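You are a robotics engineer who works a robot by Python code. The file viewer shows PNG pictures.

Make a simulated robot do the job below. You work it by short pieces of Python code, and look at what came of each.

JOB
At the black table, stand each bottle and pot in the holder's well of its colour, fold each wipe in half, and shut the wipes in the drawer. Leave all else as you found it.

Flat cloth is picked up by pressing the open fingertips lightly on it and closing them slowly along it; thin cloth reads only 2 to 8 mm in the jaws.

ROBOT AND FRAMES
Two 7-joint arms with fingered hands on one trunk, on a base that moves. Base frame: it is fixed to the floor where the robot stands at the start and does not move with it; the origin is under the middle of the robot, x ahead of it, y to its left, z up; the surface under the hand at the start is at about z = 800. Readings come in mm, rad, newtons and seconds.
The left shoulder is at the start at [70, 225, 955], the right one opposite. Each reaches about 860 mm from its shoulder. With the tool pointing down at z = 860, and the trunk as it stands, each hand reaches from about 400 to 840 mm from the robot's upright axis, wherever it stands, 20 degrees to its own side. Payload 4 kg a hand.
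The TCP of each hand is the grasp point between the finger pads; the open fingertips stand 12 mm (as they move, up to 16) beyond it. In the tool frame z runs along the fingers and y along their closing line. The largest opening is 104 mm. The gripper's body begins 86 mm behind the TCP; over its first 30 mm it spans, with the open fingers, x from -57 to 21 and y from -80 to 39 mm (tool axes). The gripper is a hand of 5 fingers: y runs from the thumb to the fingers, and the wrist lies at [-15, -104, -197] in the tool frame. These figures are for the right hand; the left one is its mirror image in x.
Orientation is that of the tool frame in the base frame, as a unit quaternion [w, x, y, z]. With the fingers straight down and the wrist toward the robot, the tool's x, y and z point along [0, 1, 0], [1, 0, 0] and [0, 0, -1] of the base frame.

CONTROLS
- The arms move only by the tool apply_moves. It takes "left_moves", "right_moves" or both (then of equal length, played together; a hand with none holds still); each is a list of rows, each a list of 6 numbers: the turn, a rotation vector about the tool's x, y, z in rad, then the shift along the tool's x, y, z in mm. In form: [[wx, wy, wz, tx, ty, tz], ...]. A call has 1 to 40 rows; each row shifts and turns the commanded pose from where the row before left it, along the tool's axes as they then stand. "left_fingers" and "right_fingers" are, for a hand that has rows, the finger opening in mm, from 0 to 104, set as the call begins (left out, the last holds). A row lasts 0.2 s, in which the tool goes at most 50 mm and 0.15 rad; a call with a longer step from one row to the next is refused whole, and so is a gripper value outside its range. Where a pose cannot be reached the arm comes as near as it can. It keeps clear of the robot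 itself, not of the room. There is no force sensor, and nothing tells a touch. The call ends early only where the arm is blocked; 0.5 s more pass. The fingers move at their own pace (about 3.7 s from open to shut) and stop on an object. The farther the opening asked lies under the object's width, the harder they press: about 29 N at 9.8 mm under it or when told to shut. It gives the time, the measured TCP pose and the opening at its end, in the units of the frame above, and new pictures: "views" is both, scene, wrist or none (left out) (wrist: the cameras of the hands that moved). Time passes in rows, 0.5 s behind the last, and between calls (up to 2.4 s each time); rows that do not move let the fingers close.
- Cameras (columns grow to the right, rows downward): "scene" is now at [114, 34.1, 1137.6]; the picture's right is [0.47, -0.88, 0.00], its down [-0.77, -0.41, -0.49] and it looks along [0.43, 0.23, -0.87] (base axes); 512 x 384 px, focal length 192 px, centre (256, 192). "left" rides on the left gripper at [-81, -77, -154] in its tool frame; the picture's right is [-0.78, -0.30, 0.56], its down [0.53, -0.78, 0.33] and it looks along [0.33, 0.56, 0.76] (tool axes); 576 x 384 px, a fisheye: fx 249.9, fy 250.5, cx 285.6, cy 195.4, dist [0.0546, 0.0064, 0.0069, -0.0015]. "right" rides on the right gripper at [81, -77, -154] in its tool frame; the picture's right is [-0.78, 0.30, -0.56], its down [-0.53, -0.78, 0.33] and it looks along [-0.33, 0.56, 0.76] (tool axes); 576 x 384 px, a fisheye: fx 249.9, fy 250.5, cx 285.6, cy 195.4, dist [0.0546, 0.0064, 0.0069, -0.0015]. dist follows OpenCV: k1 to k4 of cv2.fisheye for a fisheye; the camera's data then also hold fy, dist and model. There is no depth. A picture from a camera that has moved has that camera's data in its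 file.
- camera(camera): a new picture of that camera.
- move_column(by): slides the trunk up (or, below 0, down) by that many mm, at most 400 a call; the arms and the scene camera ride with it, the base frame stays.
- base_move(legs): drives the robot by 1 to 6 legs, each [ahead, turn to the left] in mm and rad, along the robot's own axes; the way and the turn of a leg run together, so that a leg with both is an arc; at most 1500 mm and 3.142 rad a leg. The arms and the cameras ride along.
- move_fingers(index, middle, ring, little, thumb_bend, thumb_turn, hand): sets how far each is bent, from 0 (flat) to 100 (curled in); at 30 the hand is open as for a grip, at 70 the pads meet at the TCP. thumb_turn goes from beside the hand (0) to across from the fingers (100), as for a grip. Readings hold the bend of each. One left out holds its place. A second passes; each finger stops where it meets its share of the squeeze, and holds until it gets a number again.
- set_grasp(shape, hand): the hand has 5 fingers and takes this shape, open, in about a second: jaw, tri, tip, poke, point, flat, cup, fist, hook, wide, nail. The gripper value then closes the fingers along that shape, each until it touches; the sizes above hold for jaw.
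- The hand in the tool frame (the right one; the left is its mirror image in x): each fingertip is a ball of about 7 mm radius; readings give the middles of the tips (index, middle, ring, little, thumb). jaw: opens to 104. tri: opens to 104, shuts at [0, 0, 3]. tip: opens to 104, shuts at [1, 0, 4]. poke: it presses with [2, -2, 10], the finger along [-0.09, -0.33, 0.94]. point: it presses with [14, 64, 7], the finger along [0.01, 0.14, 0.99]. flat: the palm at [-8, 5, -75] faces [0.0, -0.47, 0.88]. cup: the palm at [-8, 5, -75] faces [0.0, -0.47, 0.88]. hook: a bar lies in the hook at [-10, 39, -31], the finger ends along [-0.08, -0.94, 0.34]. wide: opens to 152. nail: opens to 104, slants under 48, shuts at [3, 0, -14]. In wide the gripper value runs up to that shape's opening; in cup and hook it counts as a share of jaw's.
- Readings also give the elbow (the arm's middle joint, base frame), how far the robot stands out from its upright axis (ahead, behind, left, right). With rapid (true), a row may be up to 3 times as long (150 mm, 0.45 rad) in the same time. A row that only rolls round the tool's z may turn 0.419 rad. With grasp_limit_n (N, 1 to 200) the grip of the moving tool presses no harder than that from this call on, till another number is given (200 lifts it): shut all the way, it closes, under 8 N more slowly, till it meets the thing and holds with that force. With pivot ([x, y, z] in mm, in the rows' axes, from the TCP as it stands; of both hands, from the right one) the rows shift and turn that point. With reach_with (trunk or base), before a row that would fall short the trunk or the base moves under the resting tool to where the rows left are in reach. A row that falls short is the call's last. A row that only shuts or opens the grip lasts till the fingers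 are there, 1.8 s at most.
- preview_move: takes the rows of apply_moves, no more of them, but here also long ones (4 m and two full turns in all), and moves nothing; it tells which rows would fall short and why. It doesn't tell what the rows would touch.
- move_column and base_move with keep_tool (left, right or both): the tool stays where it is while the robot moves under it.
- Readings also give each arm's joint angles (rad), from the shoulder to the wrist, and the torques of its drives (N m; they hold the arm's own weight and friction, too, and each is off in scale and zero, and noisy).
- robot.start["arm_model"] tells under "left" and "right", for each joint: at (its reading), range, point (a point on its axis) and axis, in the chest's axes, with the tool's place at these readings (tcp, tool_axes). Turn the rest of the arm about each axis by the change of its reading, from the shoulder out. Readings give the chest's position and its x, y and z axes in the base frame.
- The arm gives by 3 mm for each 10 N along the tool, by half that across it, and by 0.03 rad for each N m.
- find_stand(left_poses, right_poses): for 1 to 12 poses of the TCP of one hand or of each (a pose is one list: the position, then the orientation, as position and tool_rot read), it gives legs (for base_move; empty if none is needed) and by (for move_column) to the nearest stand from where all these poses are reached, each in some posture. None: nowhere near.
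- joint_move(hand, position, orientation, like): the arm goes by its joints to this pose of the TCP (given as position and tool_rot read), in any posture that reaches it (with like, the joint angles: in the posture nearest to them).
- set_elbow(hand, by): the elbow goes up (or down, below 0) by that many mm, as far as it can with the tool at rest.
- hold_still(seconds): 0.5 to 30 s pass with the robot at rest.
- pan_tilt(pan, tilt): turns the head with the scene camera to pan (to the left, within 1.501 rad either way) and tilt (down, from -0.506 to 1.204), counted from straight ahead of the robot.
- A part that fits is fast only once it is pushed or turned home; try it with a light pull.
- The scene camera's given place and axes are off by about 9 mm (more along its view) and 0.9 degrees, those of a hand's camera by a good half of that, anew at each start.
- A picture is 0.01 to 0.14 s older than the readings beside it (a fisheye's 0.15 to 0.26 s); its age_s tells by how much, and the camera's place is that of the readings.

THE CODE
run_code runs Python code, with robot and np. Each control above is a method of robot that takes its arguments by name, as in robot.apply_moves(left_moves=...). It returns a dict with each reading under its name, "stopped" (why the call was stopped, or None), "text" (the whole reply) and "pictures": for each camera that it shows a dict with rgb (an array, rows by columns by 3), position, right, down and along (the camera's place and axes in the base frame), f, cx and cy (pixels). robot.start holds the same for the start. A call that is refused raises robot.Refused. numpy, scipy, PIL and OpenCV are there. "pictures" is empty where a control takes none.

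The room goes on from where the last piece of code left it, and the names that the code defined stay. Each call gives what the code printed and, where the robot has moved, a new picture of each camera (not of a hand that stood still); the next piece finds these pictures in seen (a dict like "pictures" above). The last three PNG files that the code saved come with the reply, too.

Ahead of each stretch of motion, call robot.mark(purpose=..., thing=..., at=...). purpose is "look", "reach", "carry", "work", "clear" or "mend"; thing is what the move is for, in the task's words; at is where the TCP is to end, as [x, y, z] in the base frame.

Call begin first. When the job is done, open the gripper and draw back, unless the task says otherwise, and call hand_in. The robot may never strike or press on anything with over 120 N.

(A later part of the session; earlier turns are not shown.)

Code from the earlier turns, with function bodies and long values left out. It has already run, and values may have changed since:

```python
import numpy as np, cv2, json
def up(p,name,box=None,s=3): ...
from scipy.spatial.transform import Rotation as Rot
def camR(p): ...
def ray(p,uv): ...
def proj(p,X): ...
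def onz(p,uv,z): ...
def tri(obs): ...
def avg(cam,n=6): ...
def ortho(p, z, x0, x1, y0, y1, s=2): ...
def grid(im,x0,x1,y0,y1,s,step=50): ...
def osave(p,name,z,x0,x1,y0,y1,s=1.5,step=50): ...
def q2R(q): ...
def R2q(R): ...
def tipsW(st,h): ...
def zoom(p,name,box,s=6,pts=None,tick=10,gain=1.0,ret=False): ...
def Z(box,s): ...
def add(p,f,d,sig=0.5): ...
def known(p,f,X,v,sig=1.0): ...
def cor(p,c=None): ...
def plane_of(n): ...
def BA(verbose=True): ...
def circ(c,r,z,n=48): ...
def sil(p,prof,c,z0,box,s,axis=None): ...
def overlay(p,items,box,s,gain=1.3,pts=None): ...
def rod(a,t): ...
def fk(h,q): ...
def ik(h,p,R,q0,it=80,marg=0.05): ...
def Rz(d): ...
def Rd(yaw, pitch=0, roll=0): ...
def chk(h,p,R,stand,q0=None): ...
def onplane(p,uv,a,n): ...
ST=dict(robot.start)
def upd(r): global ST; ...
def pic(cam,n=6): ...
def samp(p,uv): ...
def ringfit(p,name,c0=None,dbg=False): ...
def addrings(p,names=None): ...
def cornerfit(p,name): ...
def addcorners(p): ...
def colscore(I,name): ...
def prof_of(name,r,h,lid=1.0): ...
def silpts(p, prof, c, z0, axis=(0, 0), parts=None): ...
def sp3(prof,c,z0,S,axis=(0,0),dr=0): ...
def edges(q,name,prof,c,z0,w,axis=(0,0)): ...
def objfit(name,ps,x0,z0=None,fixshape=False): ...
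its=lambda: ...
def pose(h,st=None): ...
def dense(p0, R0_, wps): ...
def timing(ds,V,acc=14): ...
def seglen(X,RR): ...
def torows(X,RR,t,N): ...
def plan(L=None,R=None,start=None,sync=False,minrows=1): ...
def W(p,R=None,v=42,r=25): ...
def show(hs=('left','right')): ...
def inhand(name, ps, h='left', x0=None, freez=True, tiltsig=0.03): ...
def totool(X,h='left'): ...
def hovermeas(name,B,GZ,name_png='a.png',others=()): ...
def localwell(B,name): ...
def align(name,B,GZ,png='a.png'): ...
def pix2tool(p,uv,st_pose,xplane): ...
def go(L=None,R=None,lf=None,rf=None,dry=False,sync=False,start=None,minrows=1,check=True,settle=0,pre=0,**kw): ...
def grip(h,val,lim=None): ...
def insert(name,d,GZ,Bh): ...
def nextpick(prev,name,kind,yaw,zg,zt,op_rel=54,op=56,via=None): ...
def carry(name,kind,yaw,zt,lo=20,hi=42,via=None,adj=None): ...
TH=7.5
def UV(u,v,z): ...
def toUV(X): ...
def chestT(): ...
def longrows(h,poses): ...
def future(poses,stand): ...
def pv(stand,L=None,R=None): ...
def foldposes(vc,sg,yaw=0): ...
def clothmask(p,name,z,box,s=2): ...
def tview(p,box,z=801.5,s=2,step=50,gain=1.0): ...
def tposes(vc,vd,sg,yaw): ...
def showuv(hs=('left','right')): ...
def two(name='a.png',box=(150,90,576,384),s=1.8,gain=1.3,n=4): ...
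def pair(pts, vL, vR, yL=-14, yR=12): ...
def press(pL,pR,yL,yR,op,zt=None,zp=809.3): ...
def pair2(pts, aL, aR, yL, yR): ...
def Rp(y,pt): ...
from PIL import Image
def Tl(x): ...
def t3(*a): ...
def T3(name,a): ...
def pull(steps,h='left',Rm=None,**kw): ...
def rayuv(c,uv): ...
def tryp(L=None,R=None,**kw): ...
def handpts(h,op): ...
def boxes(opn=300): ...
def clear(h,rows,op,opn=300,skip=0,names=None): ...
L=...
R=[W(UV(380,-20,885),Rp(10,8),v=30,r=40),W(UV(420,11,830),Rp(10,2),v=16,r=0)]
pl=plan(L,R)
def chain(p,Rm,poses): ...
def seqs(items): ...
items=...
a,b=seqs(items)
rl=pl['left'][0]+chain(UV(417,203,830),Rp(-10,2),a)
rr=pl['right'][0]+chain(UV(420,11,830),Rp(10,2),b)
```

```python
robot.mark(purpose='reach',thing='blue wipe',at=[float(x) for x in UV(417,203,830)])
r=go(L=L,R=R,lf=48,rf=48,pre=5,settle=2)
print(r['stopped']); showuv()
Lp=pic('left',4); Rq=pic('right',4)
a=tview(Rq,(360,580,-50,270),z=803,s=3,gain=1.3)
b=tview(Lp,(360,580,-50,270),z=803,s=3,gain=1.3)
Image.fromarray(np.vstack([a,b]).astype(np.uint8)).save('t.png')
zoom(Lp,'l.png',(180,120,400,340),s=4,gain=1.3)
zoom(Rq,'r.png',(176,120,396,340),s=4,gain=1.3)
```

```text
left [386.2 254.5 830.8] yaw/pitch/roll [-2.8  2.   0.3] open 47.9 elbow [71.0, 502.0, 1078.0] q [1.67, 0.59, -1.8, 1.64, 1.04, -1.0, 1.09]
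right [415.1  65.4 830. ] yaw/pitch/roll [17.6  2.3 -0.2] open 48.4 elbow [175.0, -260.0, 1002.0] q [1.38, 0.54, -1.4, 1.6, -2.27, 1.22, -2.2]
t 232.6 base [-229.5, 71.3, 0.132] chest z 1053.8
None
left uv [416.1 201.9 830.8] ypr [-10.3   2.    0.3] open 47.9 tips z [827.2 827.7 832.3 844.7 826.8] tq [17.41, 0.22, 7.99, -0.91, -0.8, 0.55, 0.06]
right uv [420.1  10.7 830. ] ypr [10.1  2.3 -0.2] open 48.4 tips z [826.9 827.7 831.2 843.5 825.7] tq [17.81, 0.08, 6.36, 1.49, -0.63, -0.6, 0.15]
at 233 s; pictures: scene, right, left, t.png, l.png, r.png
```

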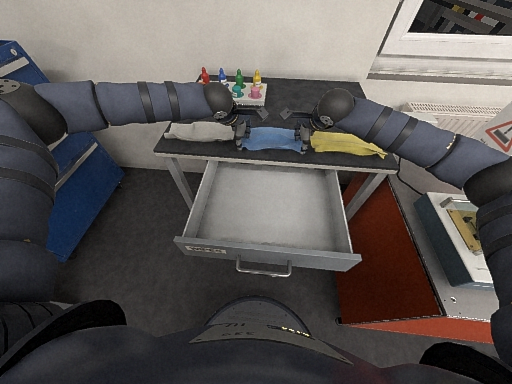

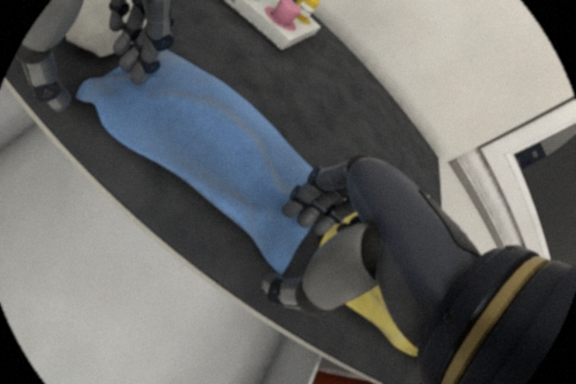

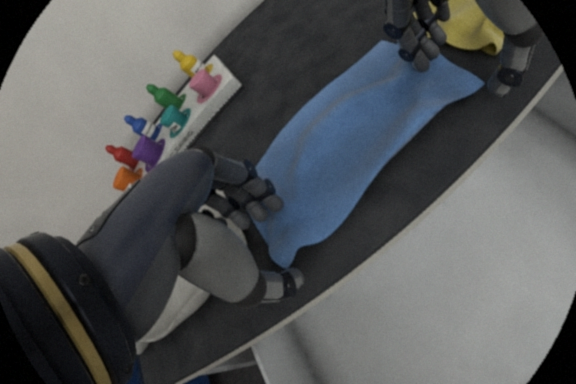

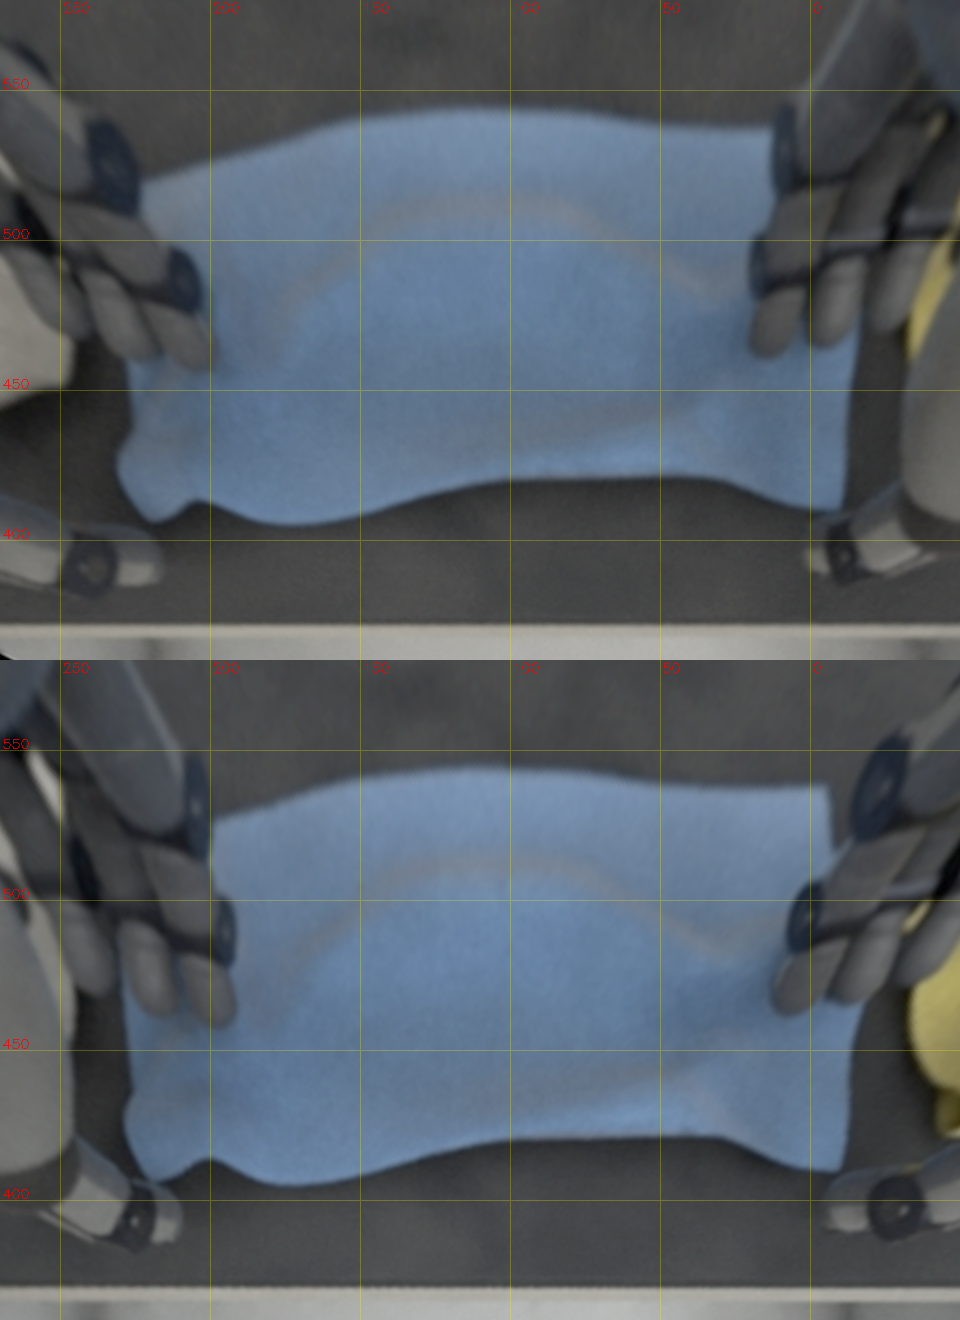

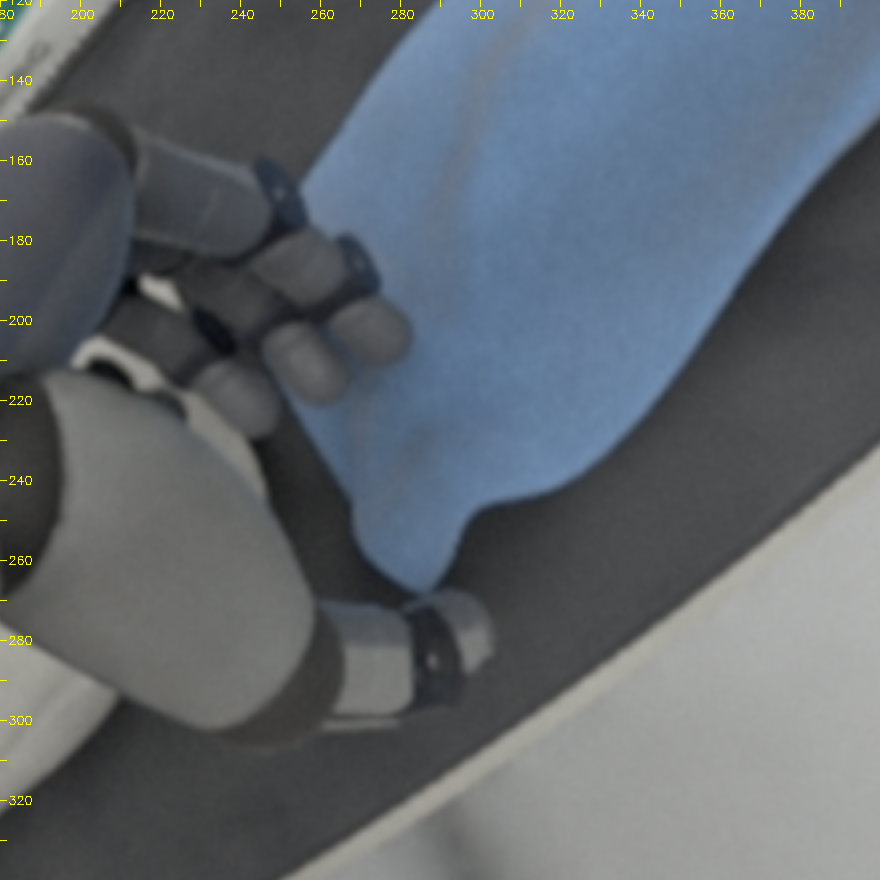

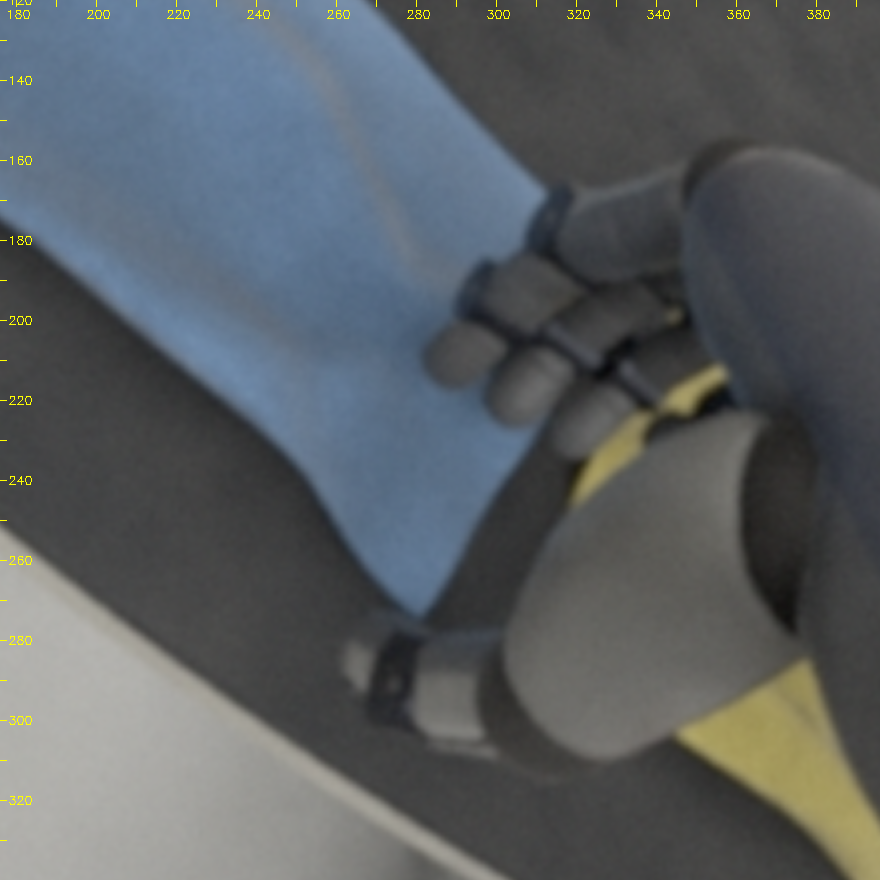

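```python
robot.mark(purpose='reach',thing='blue wipe',at=[float(x) for x in UV(423,202,811)])
go(L=[W(UV(423,202,820),Rp(-10,2),v=10,r=3),W(UV(423,202,810),Rp(-10,2),v=7,r=0)],R=[W(UV(427,11,820),Rp(10,2),v=10,r=3),W(UV(427,11,810),Rp(10,2),v=7,r=0)],sync=True)
showuv()
z6=[[0]*6]
r=upd(robot.apply_moves(left_moves=z6*13,right_moves=z6*13,left_fingers=0,right_fingers=0,grasp_limit_n=15)); print(r['stopped'])
showuv()
Lp=pic('left',4); Rq=pic('right',4)
a=tview(Rq,(360,580,-50,270),z=803,s=3,gain=1.3)
b=tview(Lp,(360,580,-50,270),z=803,s=3,gain=1.3)
Image.fromarray(np.vstack([a,b]).astype(np.uint8)).save('t.png')
zoom(Lp,'l.png',(200,150,360,310),s=5,gain=1.4)
zoom(Rq,'r.png',(216,150,376,310),s=5,gain=1.4)
```

```text
left [393.  255.2 813. ] yaw/pitch/roll [-2.3  2.1  0.2] open 47.9 elbow [76.0, 497.0, 1067.0] q [1.63, 0.57, -1.8, 1.6, 1.01, -0.98, 1.09]
right [421.7  67.  812.7] yaw/pitch/roll [17.6  1.8 -0.7] open 48.4 elbow [176.0, -253.0, 995.0] q [1.36, 0.51, -1.41, 1.55, -2.29, 1.19, -2.21]
t 233.9 base [-229.5, 71.3, 0.132] chest z 1054.0
left uv [422.9 201.7 813. ] ypr [-9.8  2.1  0.2] open 47.9 tips z [809.4 810.1 814.5 826.9 809.4] tq [15.27, -0.65, 5.93, -0.96, -0.37, 0.09, -0.08]
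right uv [426.8  11.4 812.7] ypr [10.1  1.8 -0.7] open 48.4 tips z [809.3 810.  813.9 826.3 808.7] tq [16.6, -0.18, 5.07, 1.23, -0.14, -0.19, 0.1]
None
left uv [421.2 199.7 814.6] ypr [-9.9  2.2  0.1] open 0.0 tips z [811.6 810.7 814.5 827.4 810.9] tq [15.17, 0.96, 5.17, -2.55, -0.99, -0.27, -0.13]
right uv [426.4  12.  814.4] ypr [10.2  2.  -0.6] open 0.0 tips z [809.8 809.6 813.4 826.8 810.5] tq [15.34, 0.59, 4.63, 1.21, 0.0, 0.08, 0.1]
at 238 s; pictures: scene, right, left, t.png, l.png, r.png
```

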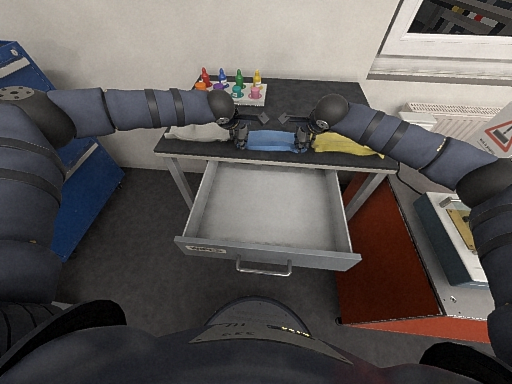

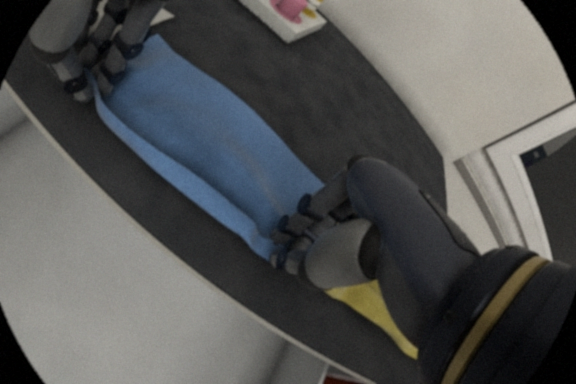

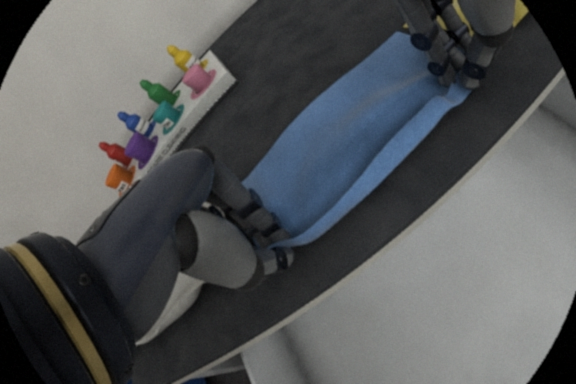

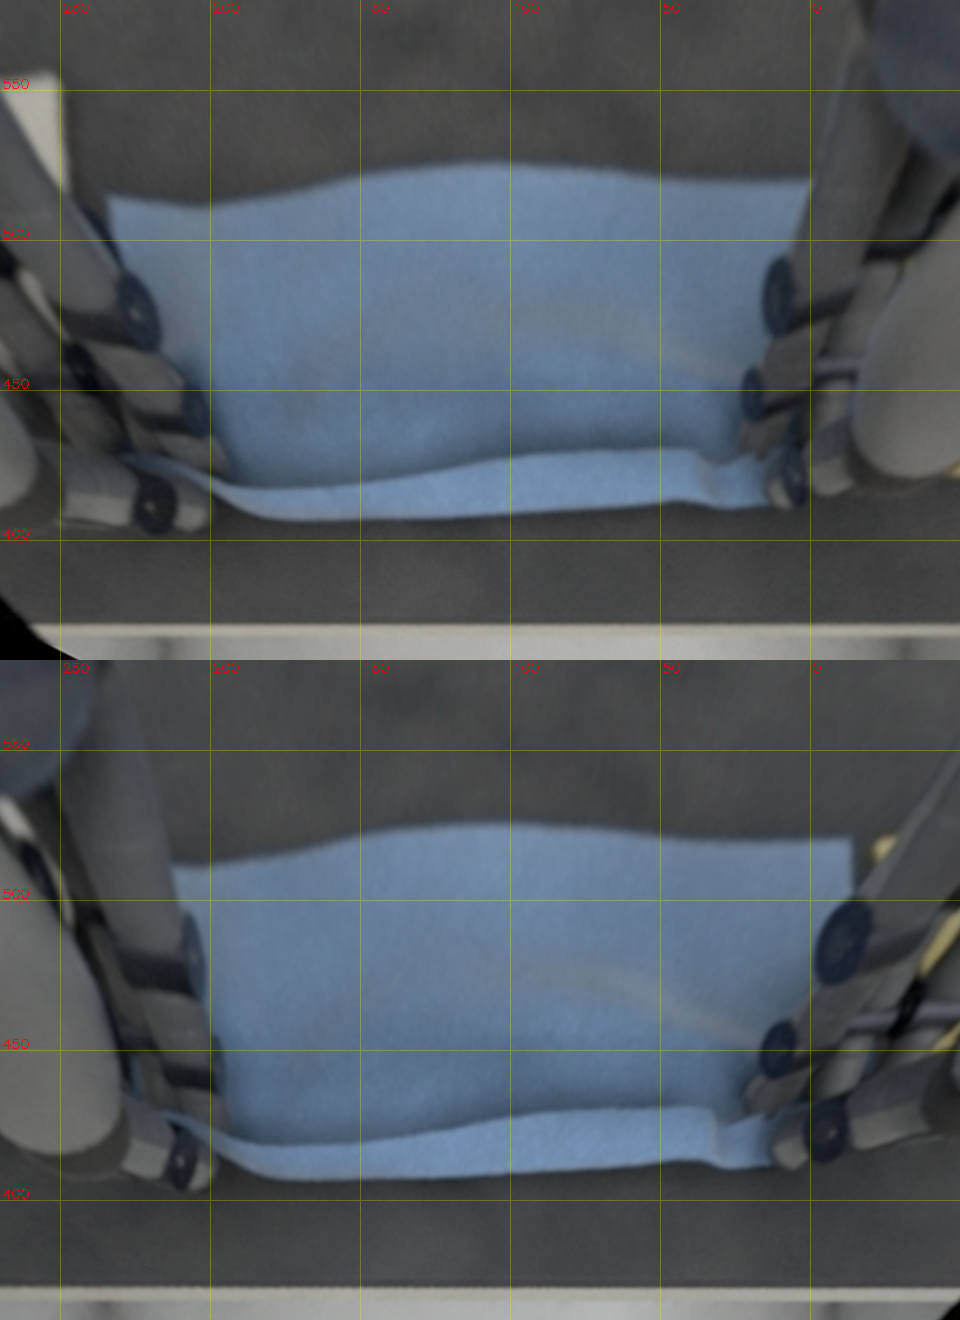

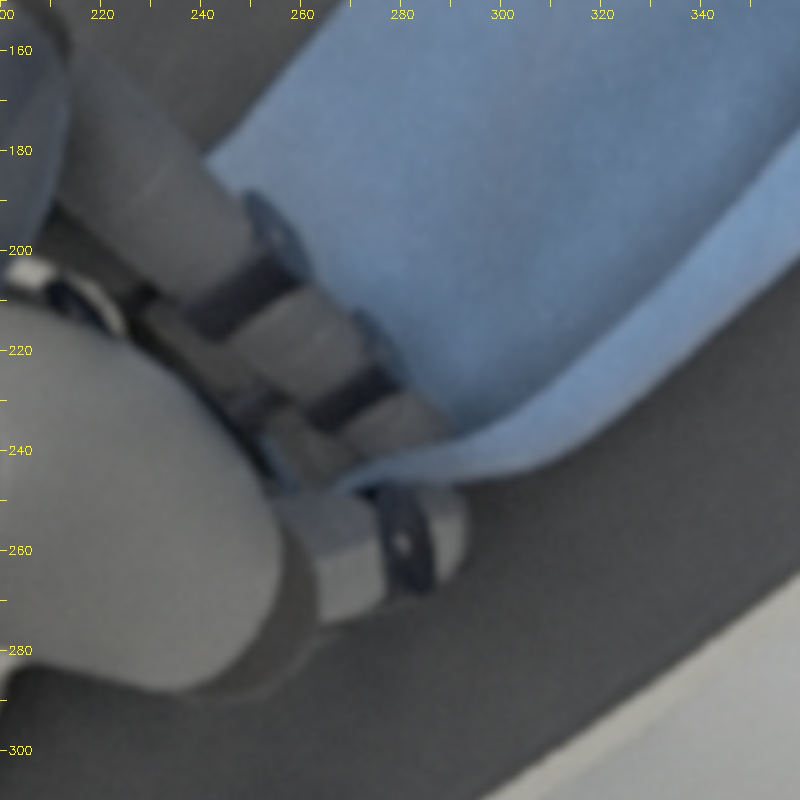

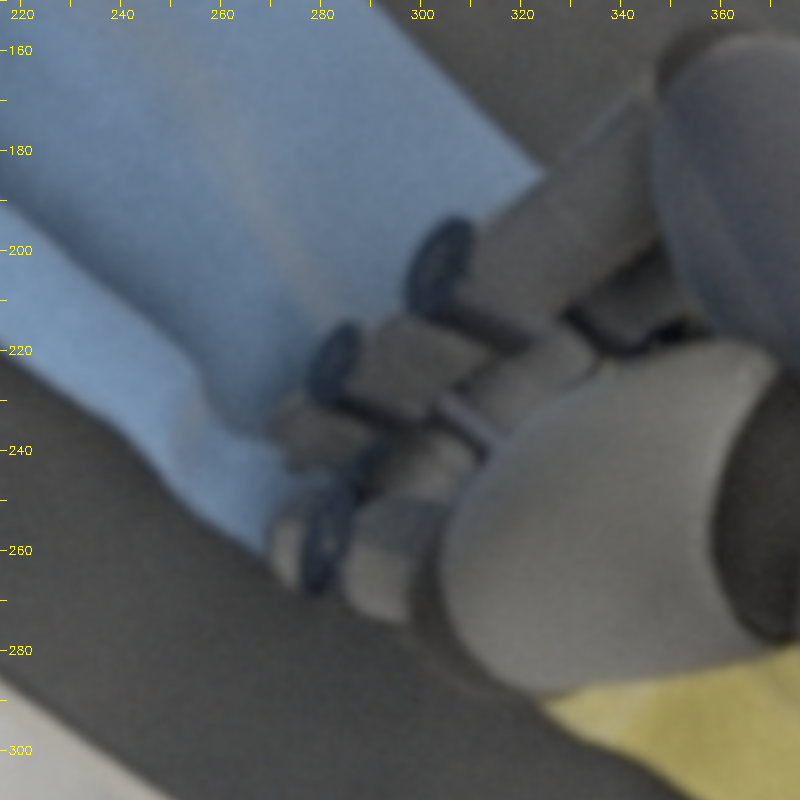

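```python
robot.mark(purpose='carry',thing='blue wipe',at=[float(x) for x in UV(188,198,692)])
aL=(-2,202); aR=(2,11)
go(**pair2([(423,828,4,0,7,6),(392,838,9,0,13,0)],aL,aR,-10,10),sync=True,settle=1)
showuv()
Lp=pic('left',4); Rq=pic('right',4)
zoom(Lp,'l.png',(200,20,520,310),s=3,gain=1.4)
zoom(Rq,'r.png',(56,20,376,310),s=3,gain=1.4)
```

```text
left [361.7 253.4 833.7] yaw/pitch/roll [-2.6  8.5  1.9] open 0.0 elbow [57.0, 520.0, 1070.0] q [1.65, 0.66, -1.79, 1.83, 0.8, -1.06, 1.26]
right [390.2  61.9 833.9] yaw/pitch/roll [17.4  8.5 -1.3] open 0.0 elbow [165.0, -281.0, 996.0] q [1.35, 0.6, -1.42, 1.8, -2.44, 1.24, -2.05]
t 239.7 base [-229.5, 71.3, 0.132] chest z 1053.8
left uv [391.7 204.  833.7] ypr [-10.1   8.5   1.9] open 0.0 tips z [831.3 830.4 834.4 847.8 829. ] tq [16.34, 0.16, 7.57, -0.96, -0.85, -0.02, -0.11]
right uv [394.9  10.4 833.9] ypr [ 9.9  8.5 -1.3] open 0.0 tips z [829.7 829.9 833.3 846.7 828.8] tq [16.64, 1.36, 6.52, 1.04, -0.76, -0.07, 0.05]
at 240 s; pictures: scene, right, left, l.png, r.png
```

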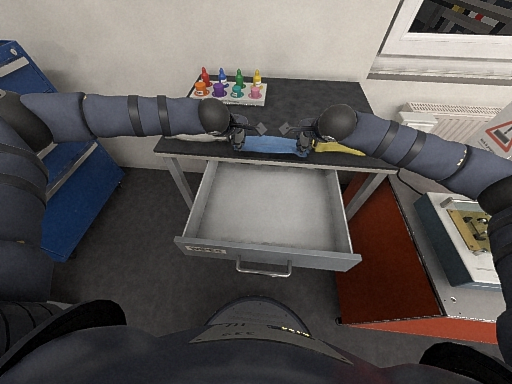

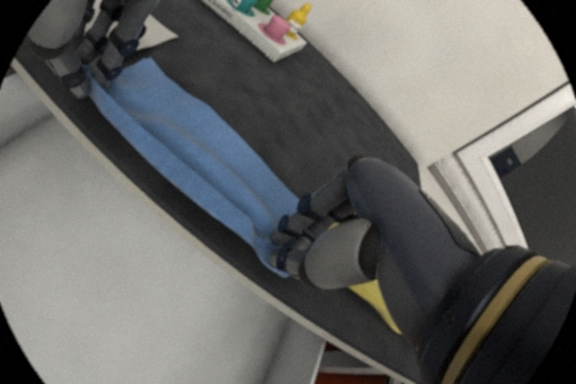

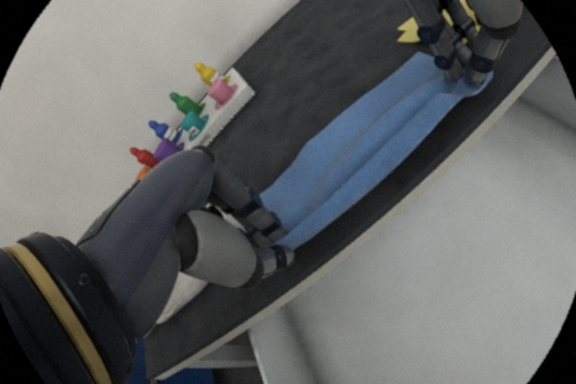

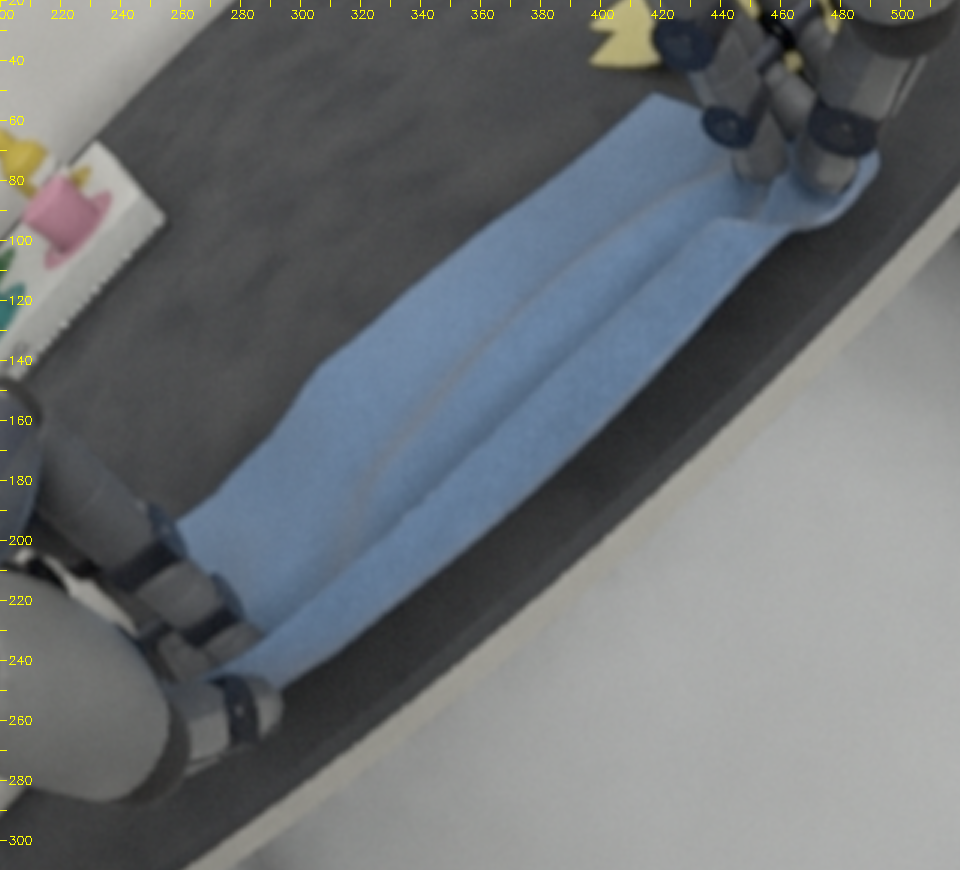

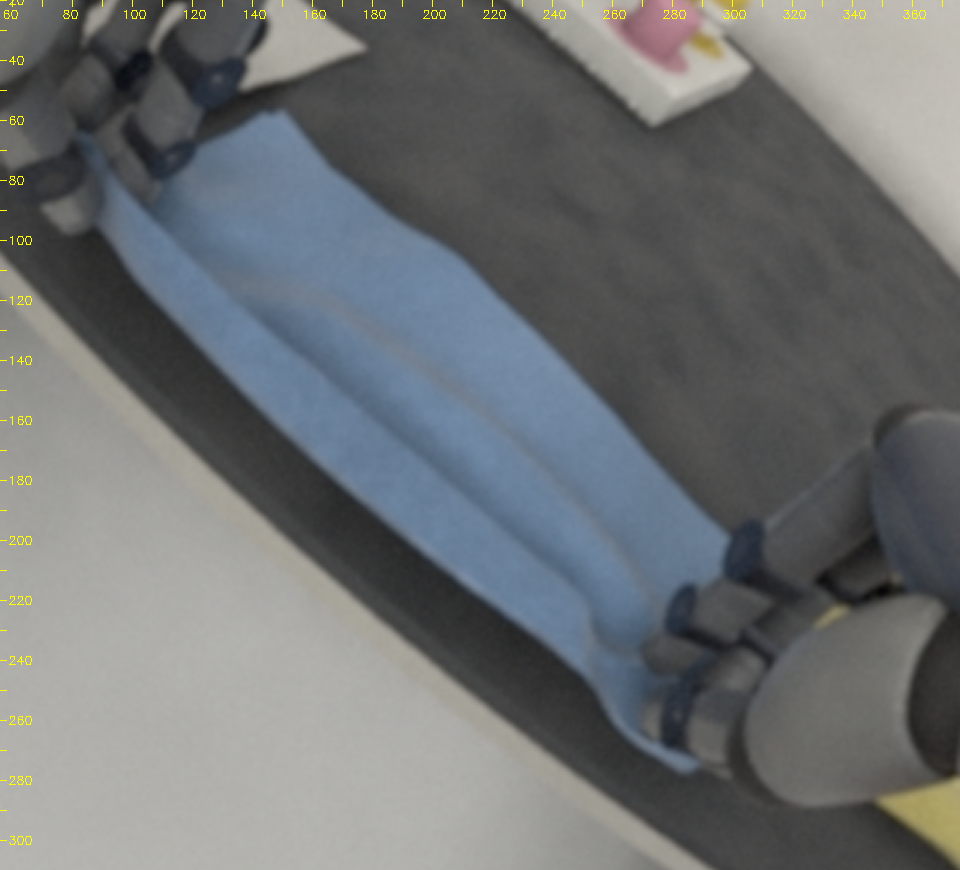

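```python
aL=(-2,203); aR=(2,10.5)
path=[(350,828,12,-2,16,25),(300,778,12,-5,18,25),(272,740,10,-6,18,25),(222,704,6,-6,17,20),(188,693,3,-6,12,0)]
kw=pair2(path,aL,aR,-10,10)
print(tryp(**kw,sync=True))
pl=plan(kw['L'],kw['R'],None,True,1)
for h in ('left','right'): print(h,clear(h,pl[h][0],0)); print(h,clear(h,pl[h][0],40,skip=len(pl[h][0])-1))
```

```text
(17, 'every row is in reach')
left {'front': (15.5, 16, [-0.0, -60.0, -100.0]), 'floor': (8.4, 16, [-6.0, 8.0, 4.0]), 'table': (17.7, 2, [28.0, 8.0, 4.0])}
left {'front': (15.5, 16, [-0.0, -60.0, -100.0]), 'floor': (7.6, 16, [-0.0, -28.0, 3.0])}
right {'front': (18.7, 16, [0.0, -60.0, -100.0]), 'floor': (8.4, 16, [6.0, 8.0, 4.0]), 'table': (16.4, 5, [-43.0, 35.0, -14.0])}
right {'front': (18.7, 16, [0.0, -60.0, -100.0]), 'floor': (7.6, 16, [0.0, -28.0, 3.0])}
at 240 s; pictures: scene
```

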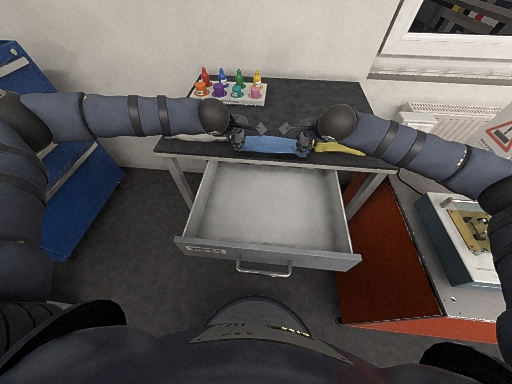

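```python
r=go(**kw,sync=True,settle=2); print(r['stopped'])
showuv()
Lp=pic('left',4); Rq=pic('right',4); p=pic('scene',4)
a=tview(Rq,(120,360,-60,270),z=676,s=3,gain=1.1)
b=tview(Lp,(120,360,-60,270),z=676,s=3,gain=1.1)
Image.fromarray(np.vstack([a,b]).astype(np.uint8)).save('t.png')
zoom(Lp,'l.png',(200,20,520,310),s=3,gain=1.2)
zoom(Rq,'r.png',(56,20,376,310),s=3,gain=1.2)
```

```text
left [159.2 218.9 692.7] yaw/pitch/roll [-2.6  3.1  0.4] open 0.0 elbow [33.0, 533.0, 980.0] q [1.31, 0.72, -1.99, 2.31, 0.29, -1.35, 1.73]
right [187.7  28.7 692.7] yaw/pitch/roll [17.3  2.8 -0.8] open 0.0 elbow [127.0, -319.0, 940.0] q [1.13, 0.72, -1.78, 2.29, -2.86, 1.41, -1.56]
t 243.5 base [-229.5, 71.3, 0.132] chest z 1054.3
None
left uv [186.4 196.2 692.7] ypr [-10.1   3.1   0.4] open 0.0 tips z [689.1 688.9 692.7 705.7 689.1] tq [11.51, 0.68, 5.35, 2.99, -0.81, -0.26, 0.05]
right uv [189.8   4.  692.7] ypr [ 9.8  2.8 -0.8] open 0.0 tips z [688.9 688.2 691.8 705.2 688.7] tq [11.86, 1.38, 5.0, 3.19, -0.58, 0.17, 0.07]
at 244 s; pictures: scene, right, left, t.png, l.png, r.png
```

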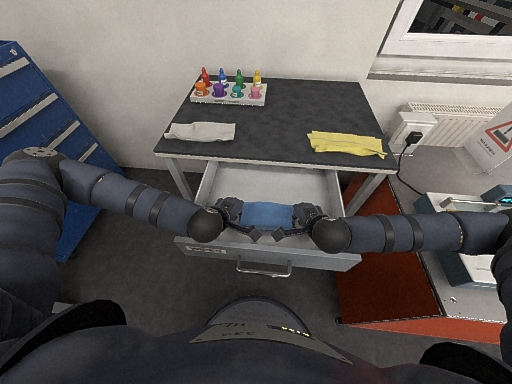

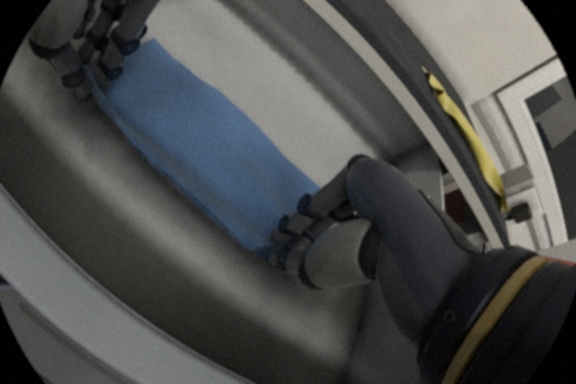

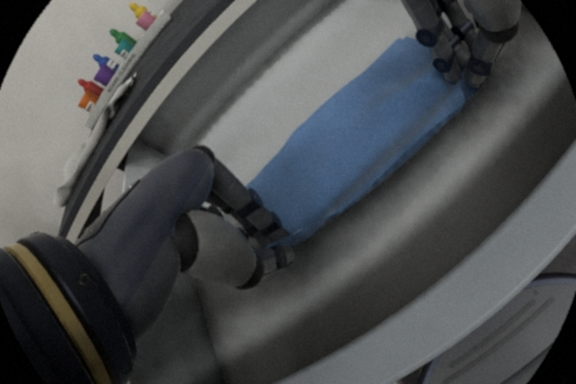

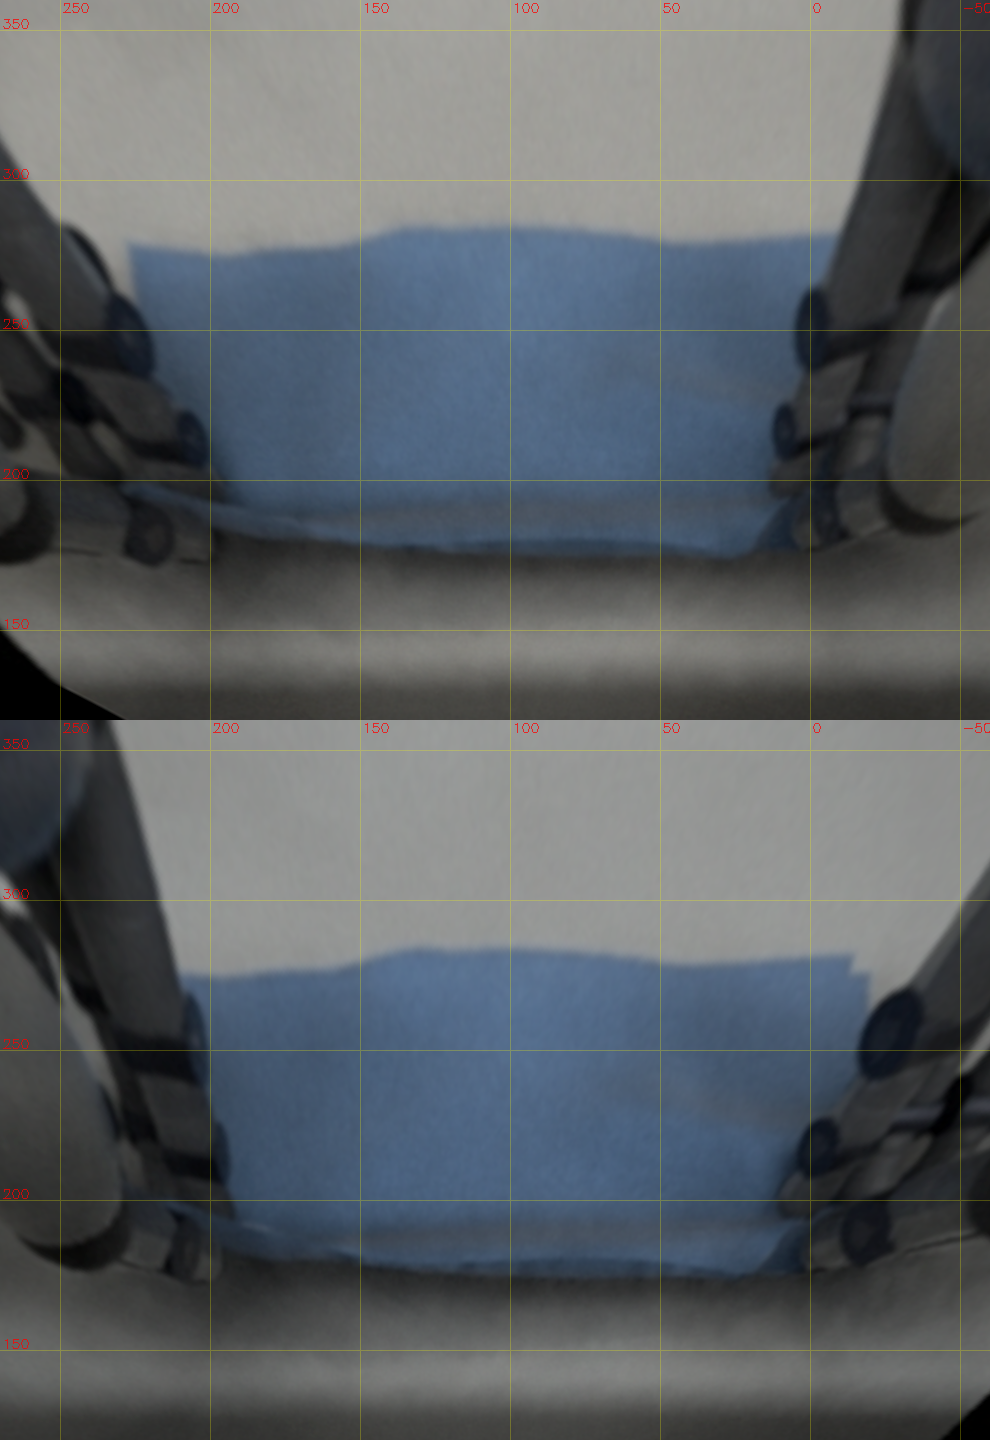

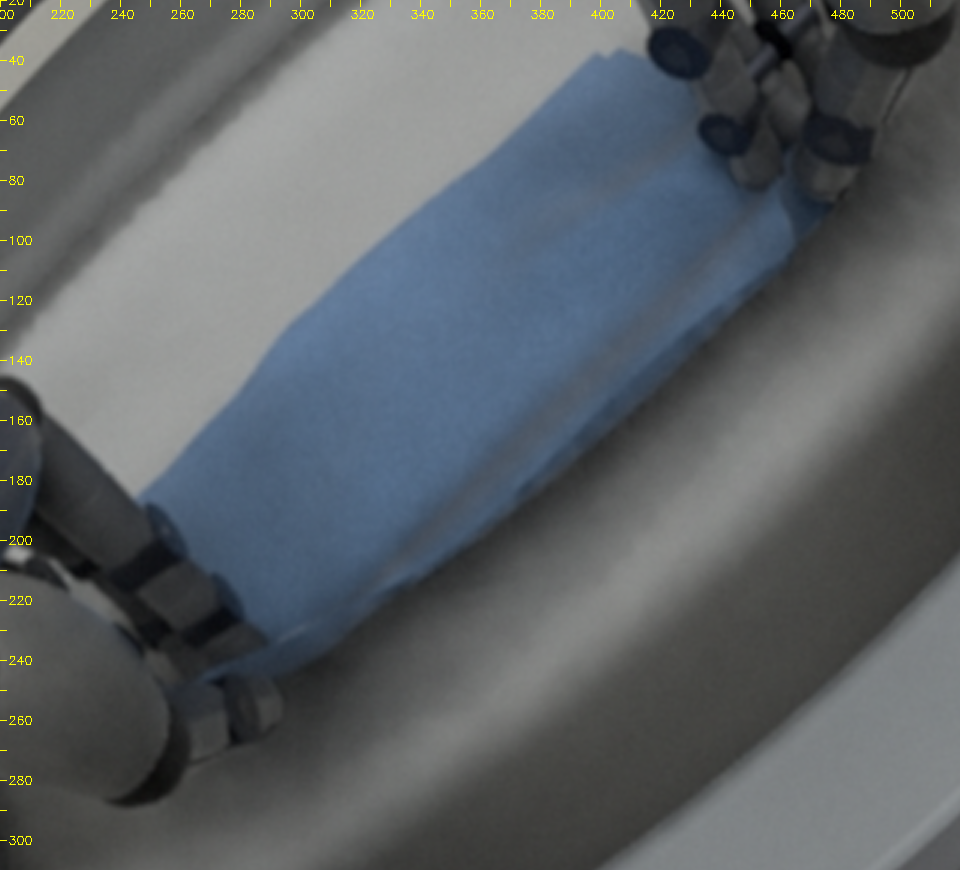

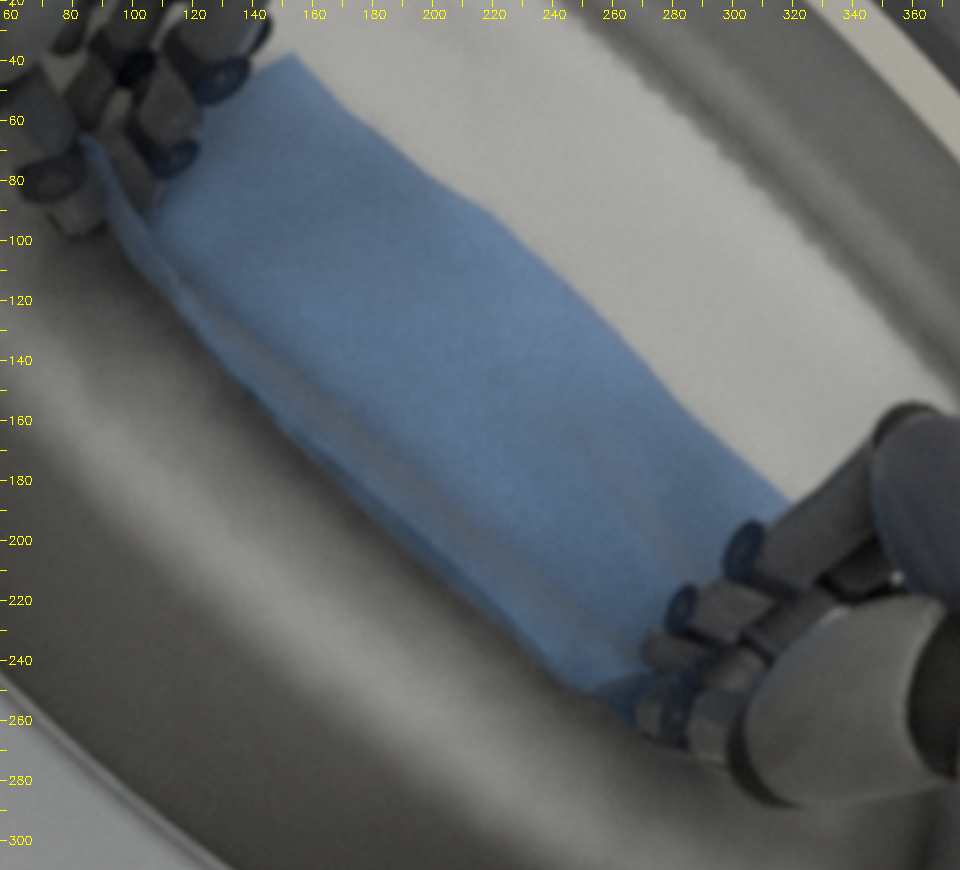

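```python
aL=(-2,196); aR=(2,4)
path=[(188,700,3,0,3,0),(190,722,3,0,10,10),(205,815,3,20,40,45),(330,880,3,190,46,60),(432,872,2,270,40,22),(449,836,2,272,18,0)]
kw=pair2(path,aL,aR,-10,10)
print(tryp(**kw,sync=True))
pl=plan(kw['L'],kw['R'],None,True,1)
for h in ('left','right'): print(h,clear(h,pl[h][0],48))
```

```text
(19, 'every row is in reach')
left {'front': (17.4, 0, [-0.0, -60.0, -100.0]), 'floor': (10.0, 0, [-0.0, -32.0, 3.0]), 'table': (23.9, 18, [-0.0, -32.0, 3.0])}
right {'front': (20.3, 0, [0.0, -60.0, -100.0]), 'floor': (10.1, 0, [0.0, -32.0, 3.0]), 'table': (23.9, 18, [0.0, -32.0, 3.0])}
at 244 s; pictures: scene
```

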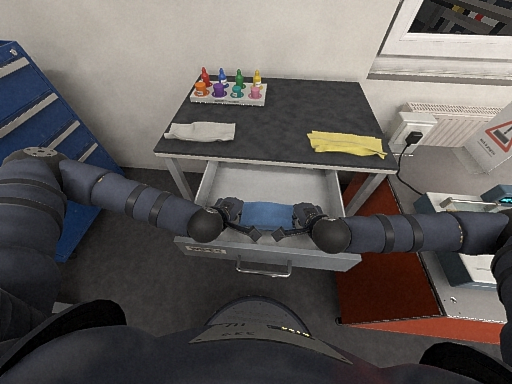

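```python
cs=cor(p)
b0=toUV(onz(cs,(124,178),20)); b1=toUV(onz(cs,(63,260),20)); print(b0,b1)
for z in (800,900,1000,1050): print(z,toUV(onz(cs,(15,41),z)).round(0))
```

```text
[ 834.9 1301.2   20. ] [ 153.  1340.7   20. ]
800 [1323. 1878.  800.]
900 [1005. 1481.  900.]
1000 [ 688. 1084. 1000.]
1050 [ 529.  886. 1050.]
at 244 s; pictures: none, as the robot has not moved
```

```python
robot.mark(purpose='clear',thing='blue wipe',at=[float(x) for x in UV(190,196,730)])
kw=pair2([(188,700,3,0,3,0),(191,730,3,0,10,0)],aL,aR,-10,10)
r=go(**kw,sync=True,pre=2,lf=48,rf=48)
robot.mark(purpose='reach',thing='white wipe',at=[float(x) for x in UV(447,468,836)])
kw=pair2(path[2:],aL,aR,-10,10)
r=go(**kw,sync=True,settle=2); print(r['stopped'])
showuv()
Lp=pic('left',4); Rq=pic('right',4); p=pic('scene',6)
a=tview(Rq,(370,600,210,530),z=803,s=3,gain=1.1)
b=tview(Lp,(370,600,210,530),z=803,s=3,gain=1.1)
Image.fromarray(np.vstack([a,b]).astype(np.uint8)).save('t.png')
a=tview(p,(100,400,-130,330),z=676,s=2,gain=1.1)
Image.fromarray(a.astype(np.uint8)).save('d.png')
im=np.hstack([zoom(Lp,'x',(200,20,520,320),s=2.4,gain=1.2,ret=True),zoom(Rq,'x',(56,20,376,320),s=2.4,gain=1.2,ret=True)])
Image.fromarray(np.asarray(im).astype(np.uint8)).save('lr.png')
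```

```text
left [161.4 219.2 729.6] yaw/pitch/roll [-2.6  3.1  0.5] open 47.2 elbow [33.0, 538.0, 998.0] q [1.38, 0.74, -1.93, 2.37, 0.4, -1.39, 1.68]
right [189.9  29.6 730.3] yaw/pitch/roll [17.7  2.8 -0.4] open 47.2 elbow [132.0, -323.0, 959.0] q [1.2, 0.74, -1.73, 2.35, -2.75, 1.44, -1.6]
t 246.4 base [-229.5, 71.3, 0.132] chest z 1054.3
left [381.3 523.  836. ] yaw/pitch/roll [-2.4  2.   0.3] open 47.2 elbow [-34.0, 591.0, 1064.0] q [1.64, 1.01, -1.75, 1.38, 1.46, -0.79, 0.26]
right [410.9 332.8 836.8] yaw/pitch/roll [17.8  2.2 -0.3] open 47.2 elbow [157.0, 14.0, 1035.0] q [1.5, -0.32, -1.53, 0.68, -2.2, 1.12, -2.2]
t 249.9 base [-229.5, 71.3, 0.132] chest z 1054.6
None
left uv [446.3 468.8 836. ] ypr [-9.9  2.   0.3] open 47.2 tips z [832.9 833.5 837.5 849.1 832.2] tq [15.55, -0.13, 7.99, -0.68, -0.35, 0.93, 0.07]
right uv [450.8 276.3 836.8] ypr [10.3  2.2 -0.3] open 47.2 tips z [834.  833.7 837.1 849.5 832.5] tq [18.9, -0.71, 3.55, 1.5, -0.62, -0.55, 0.19]
at 250 s; pictures: scene, right, left, t.png, d.png, lr.png
```

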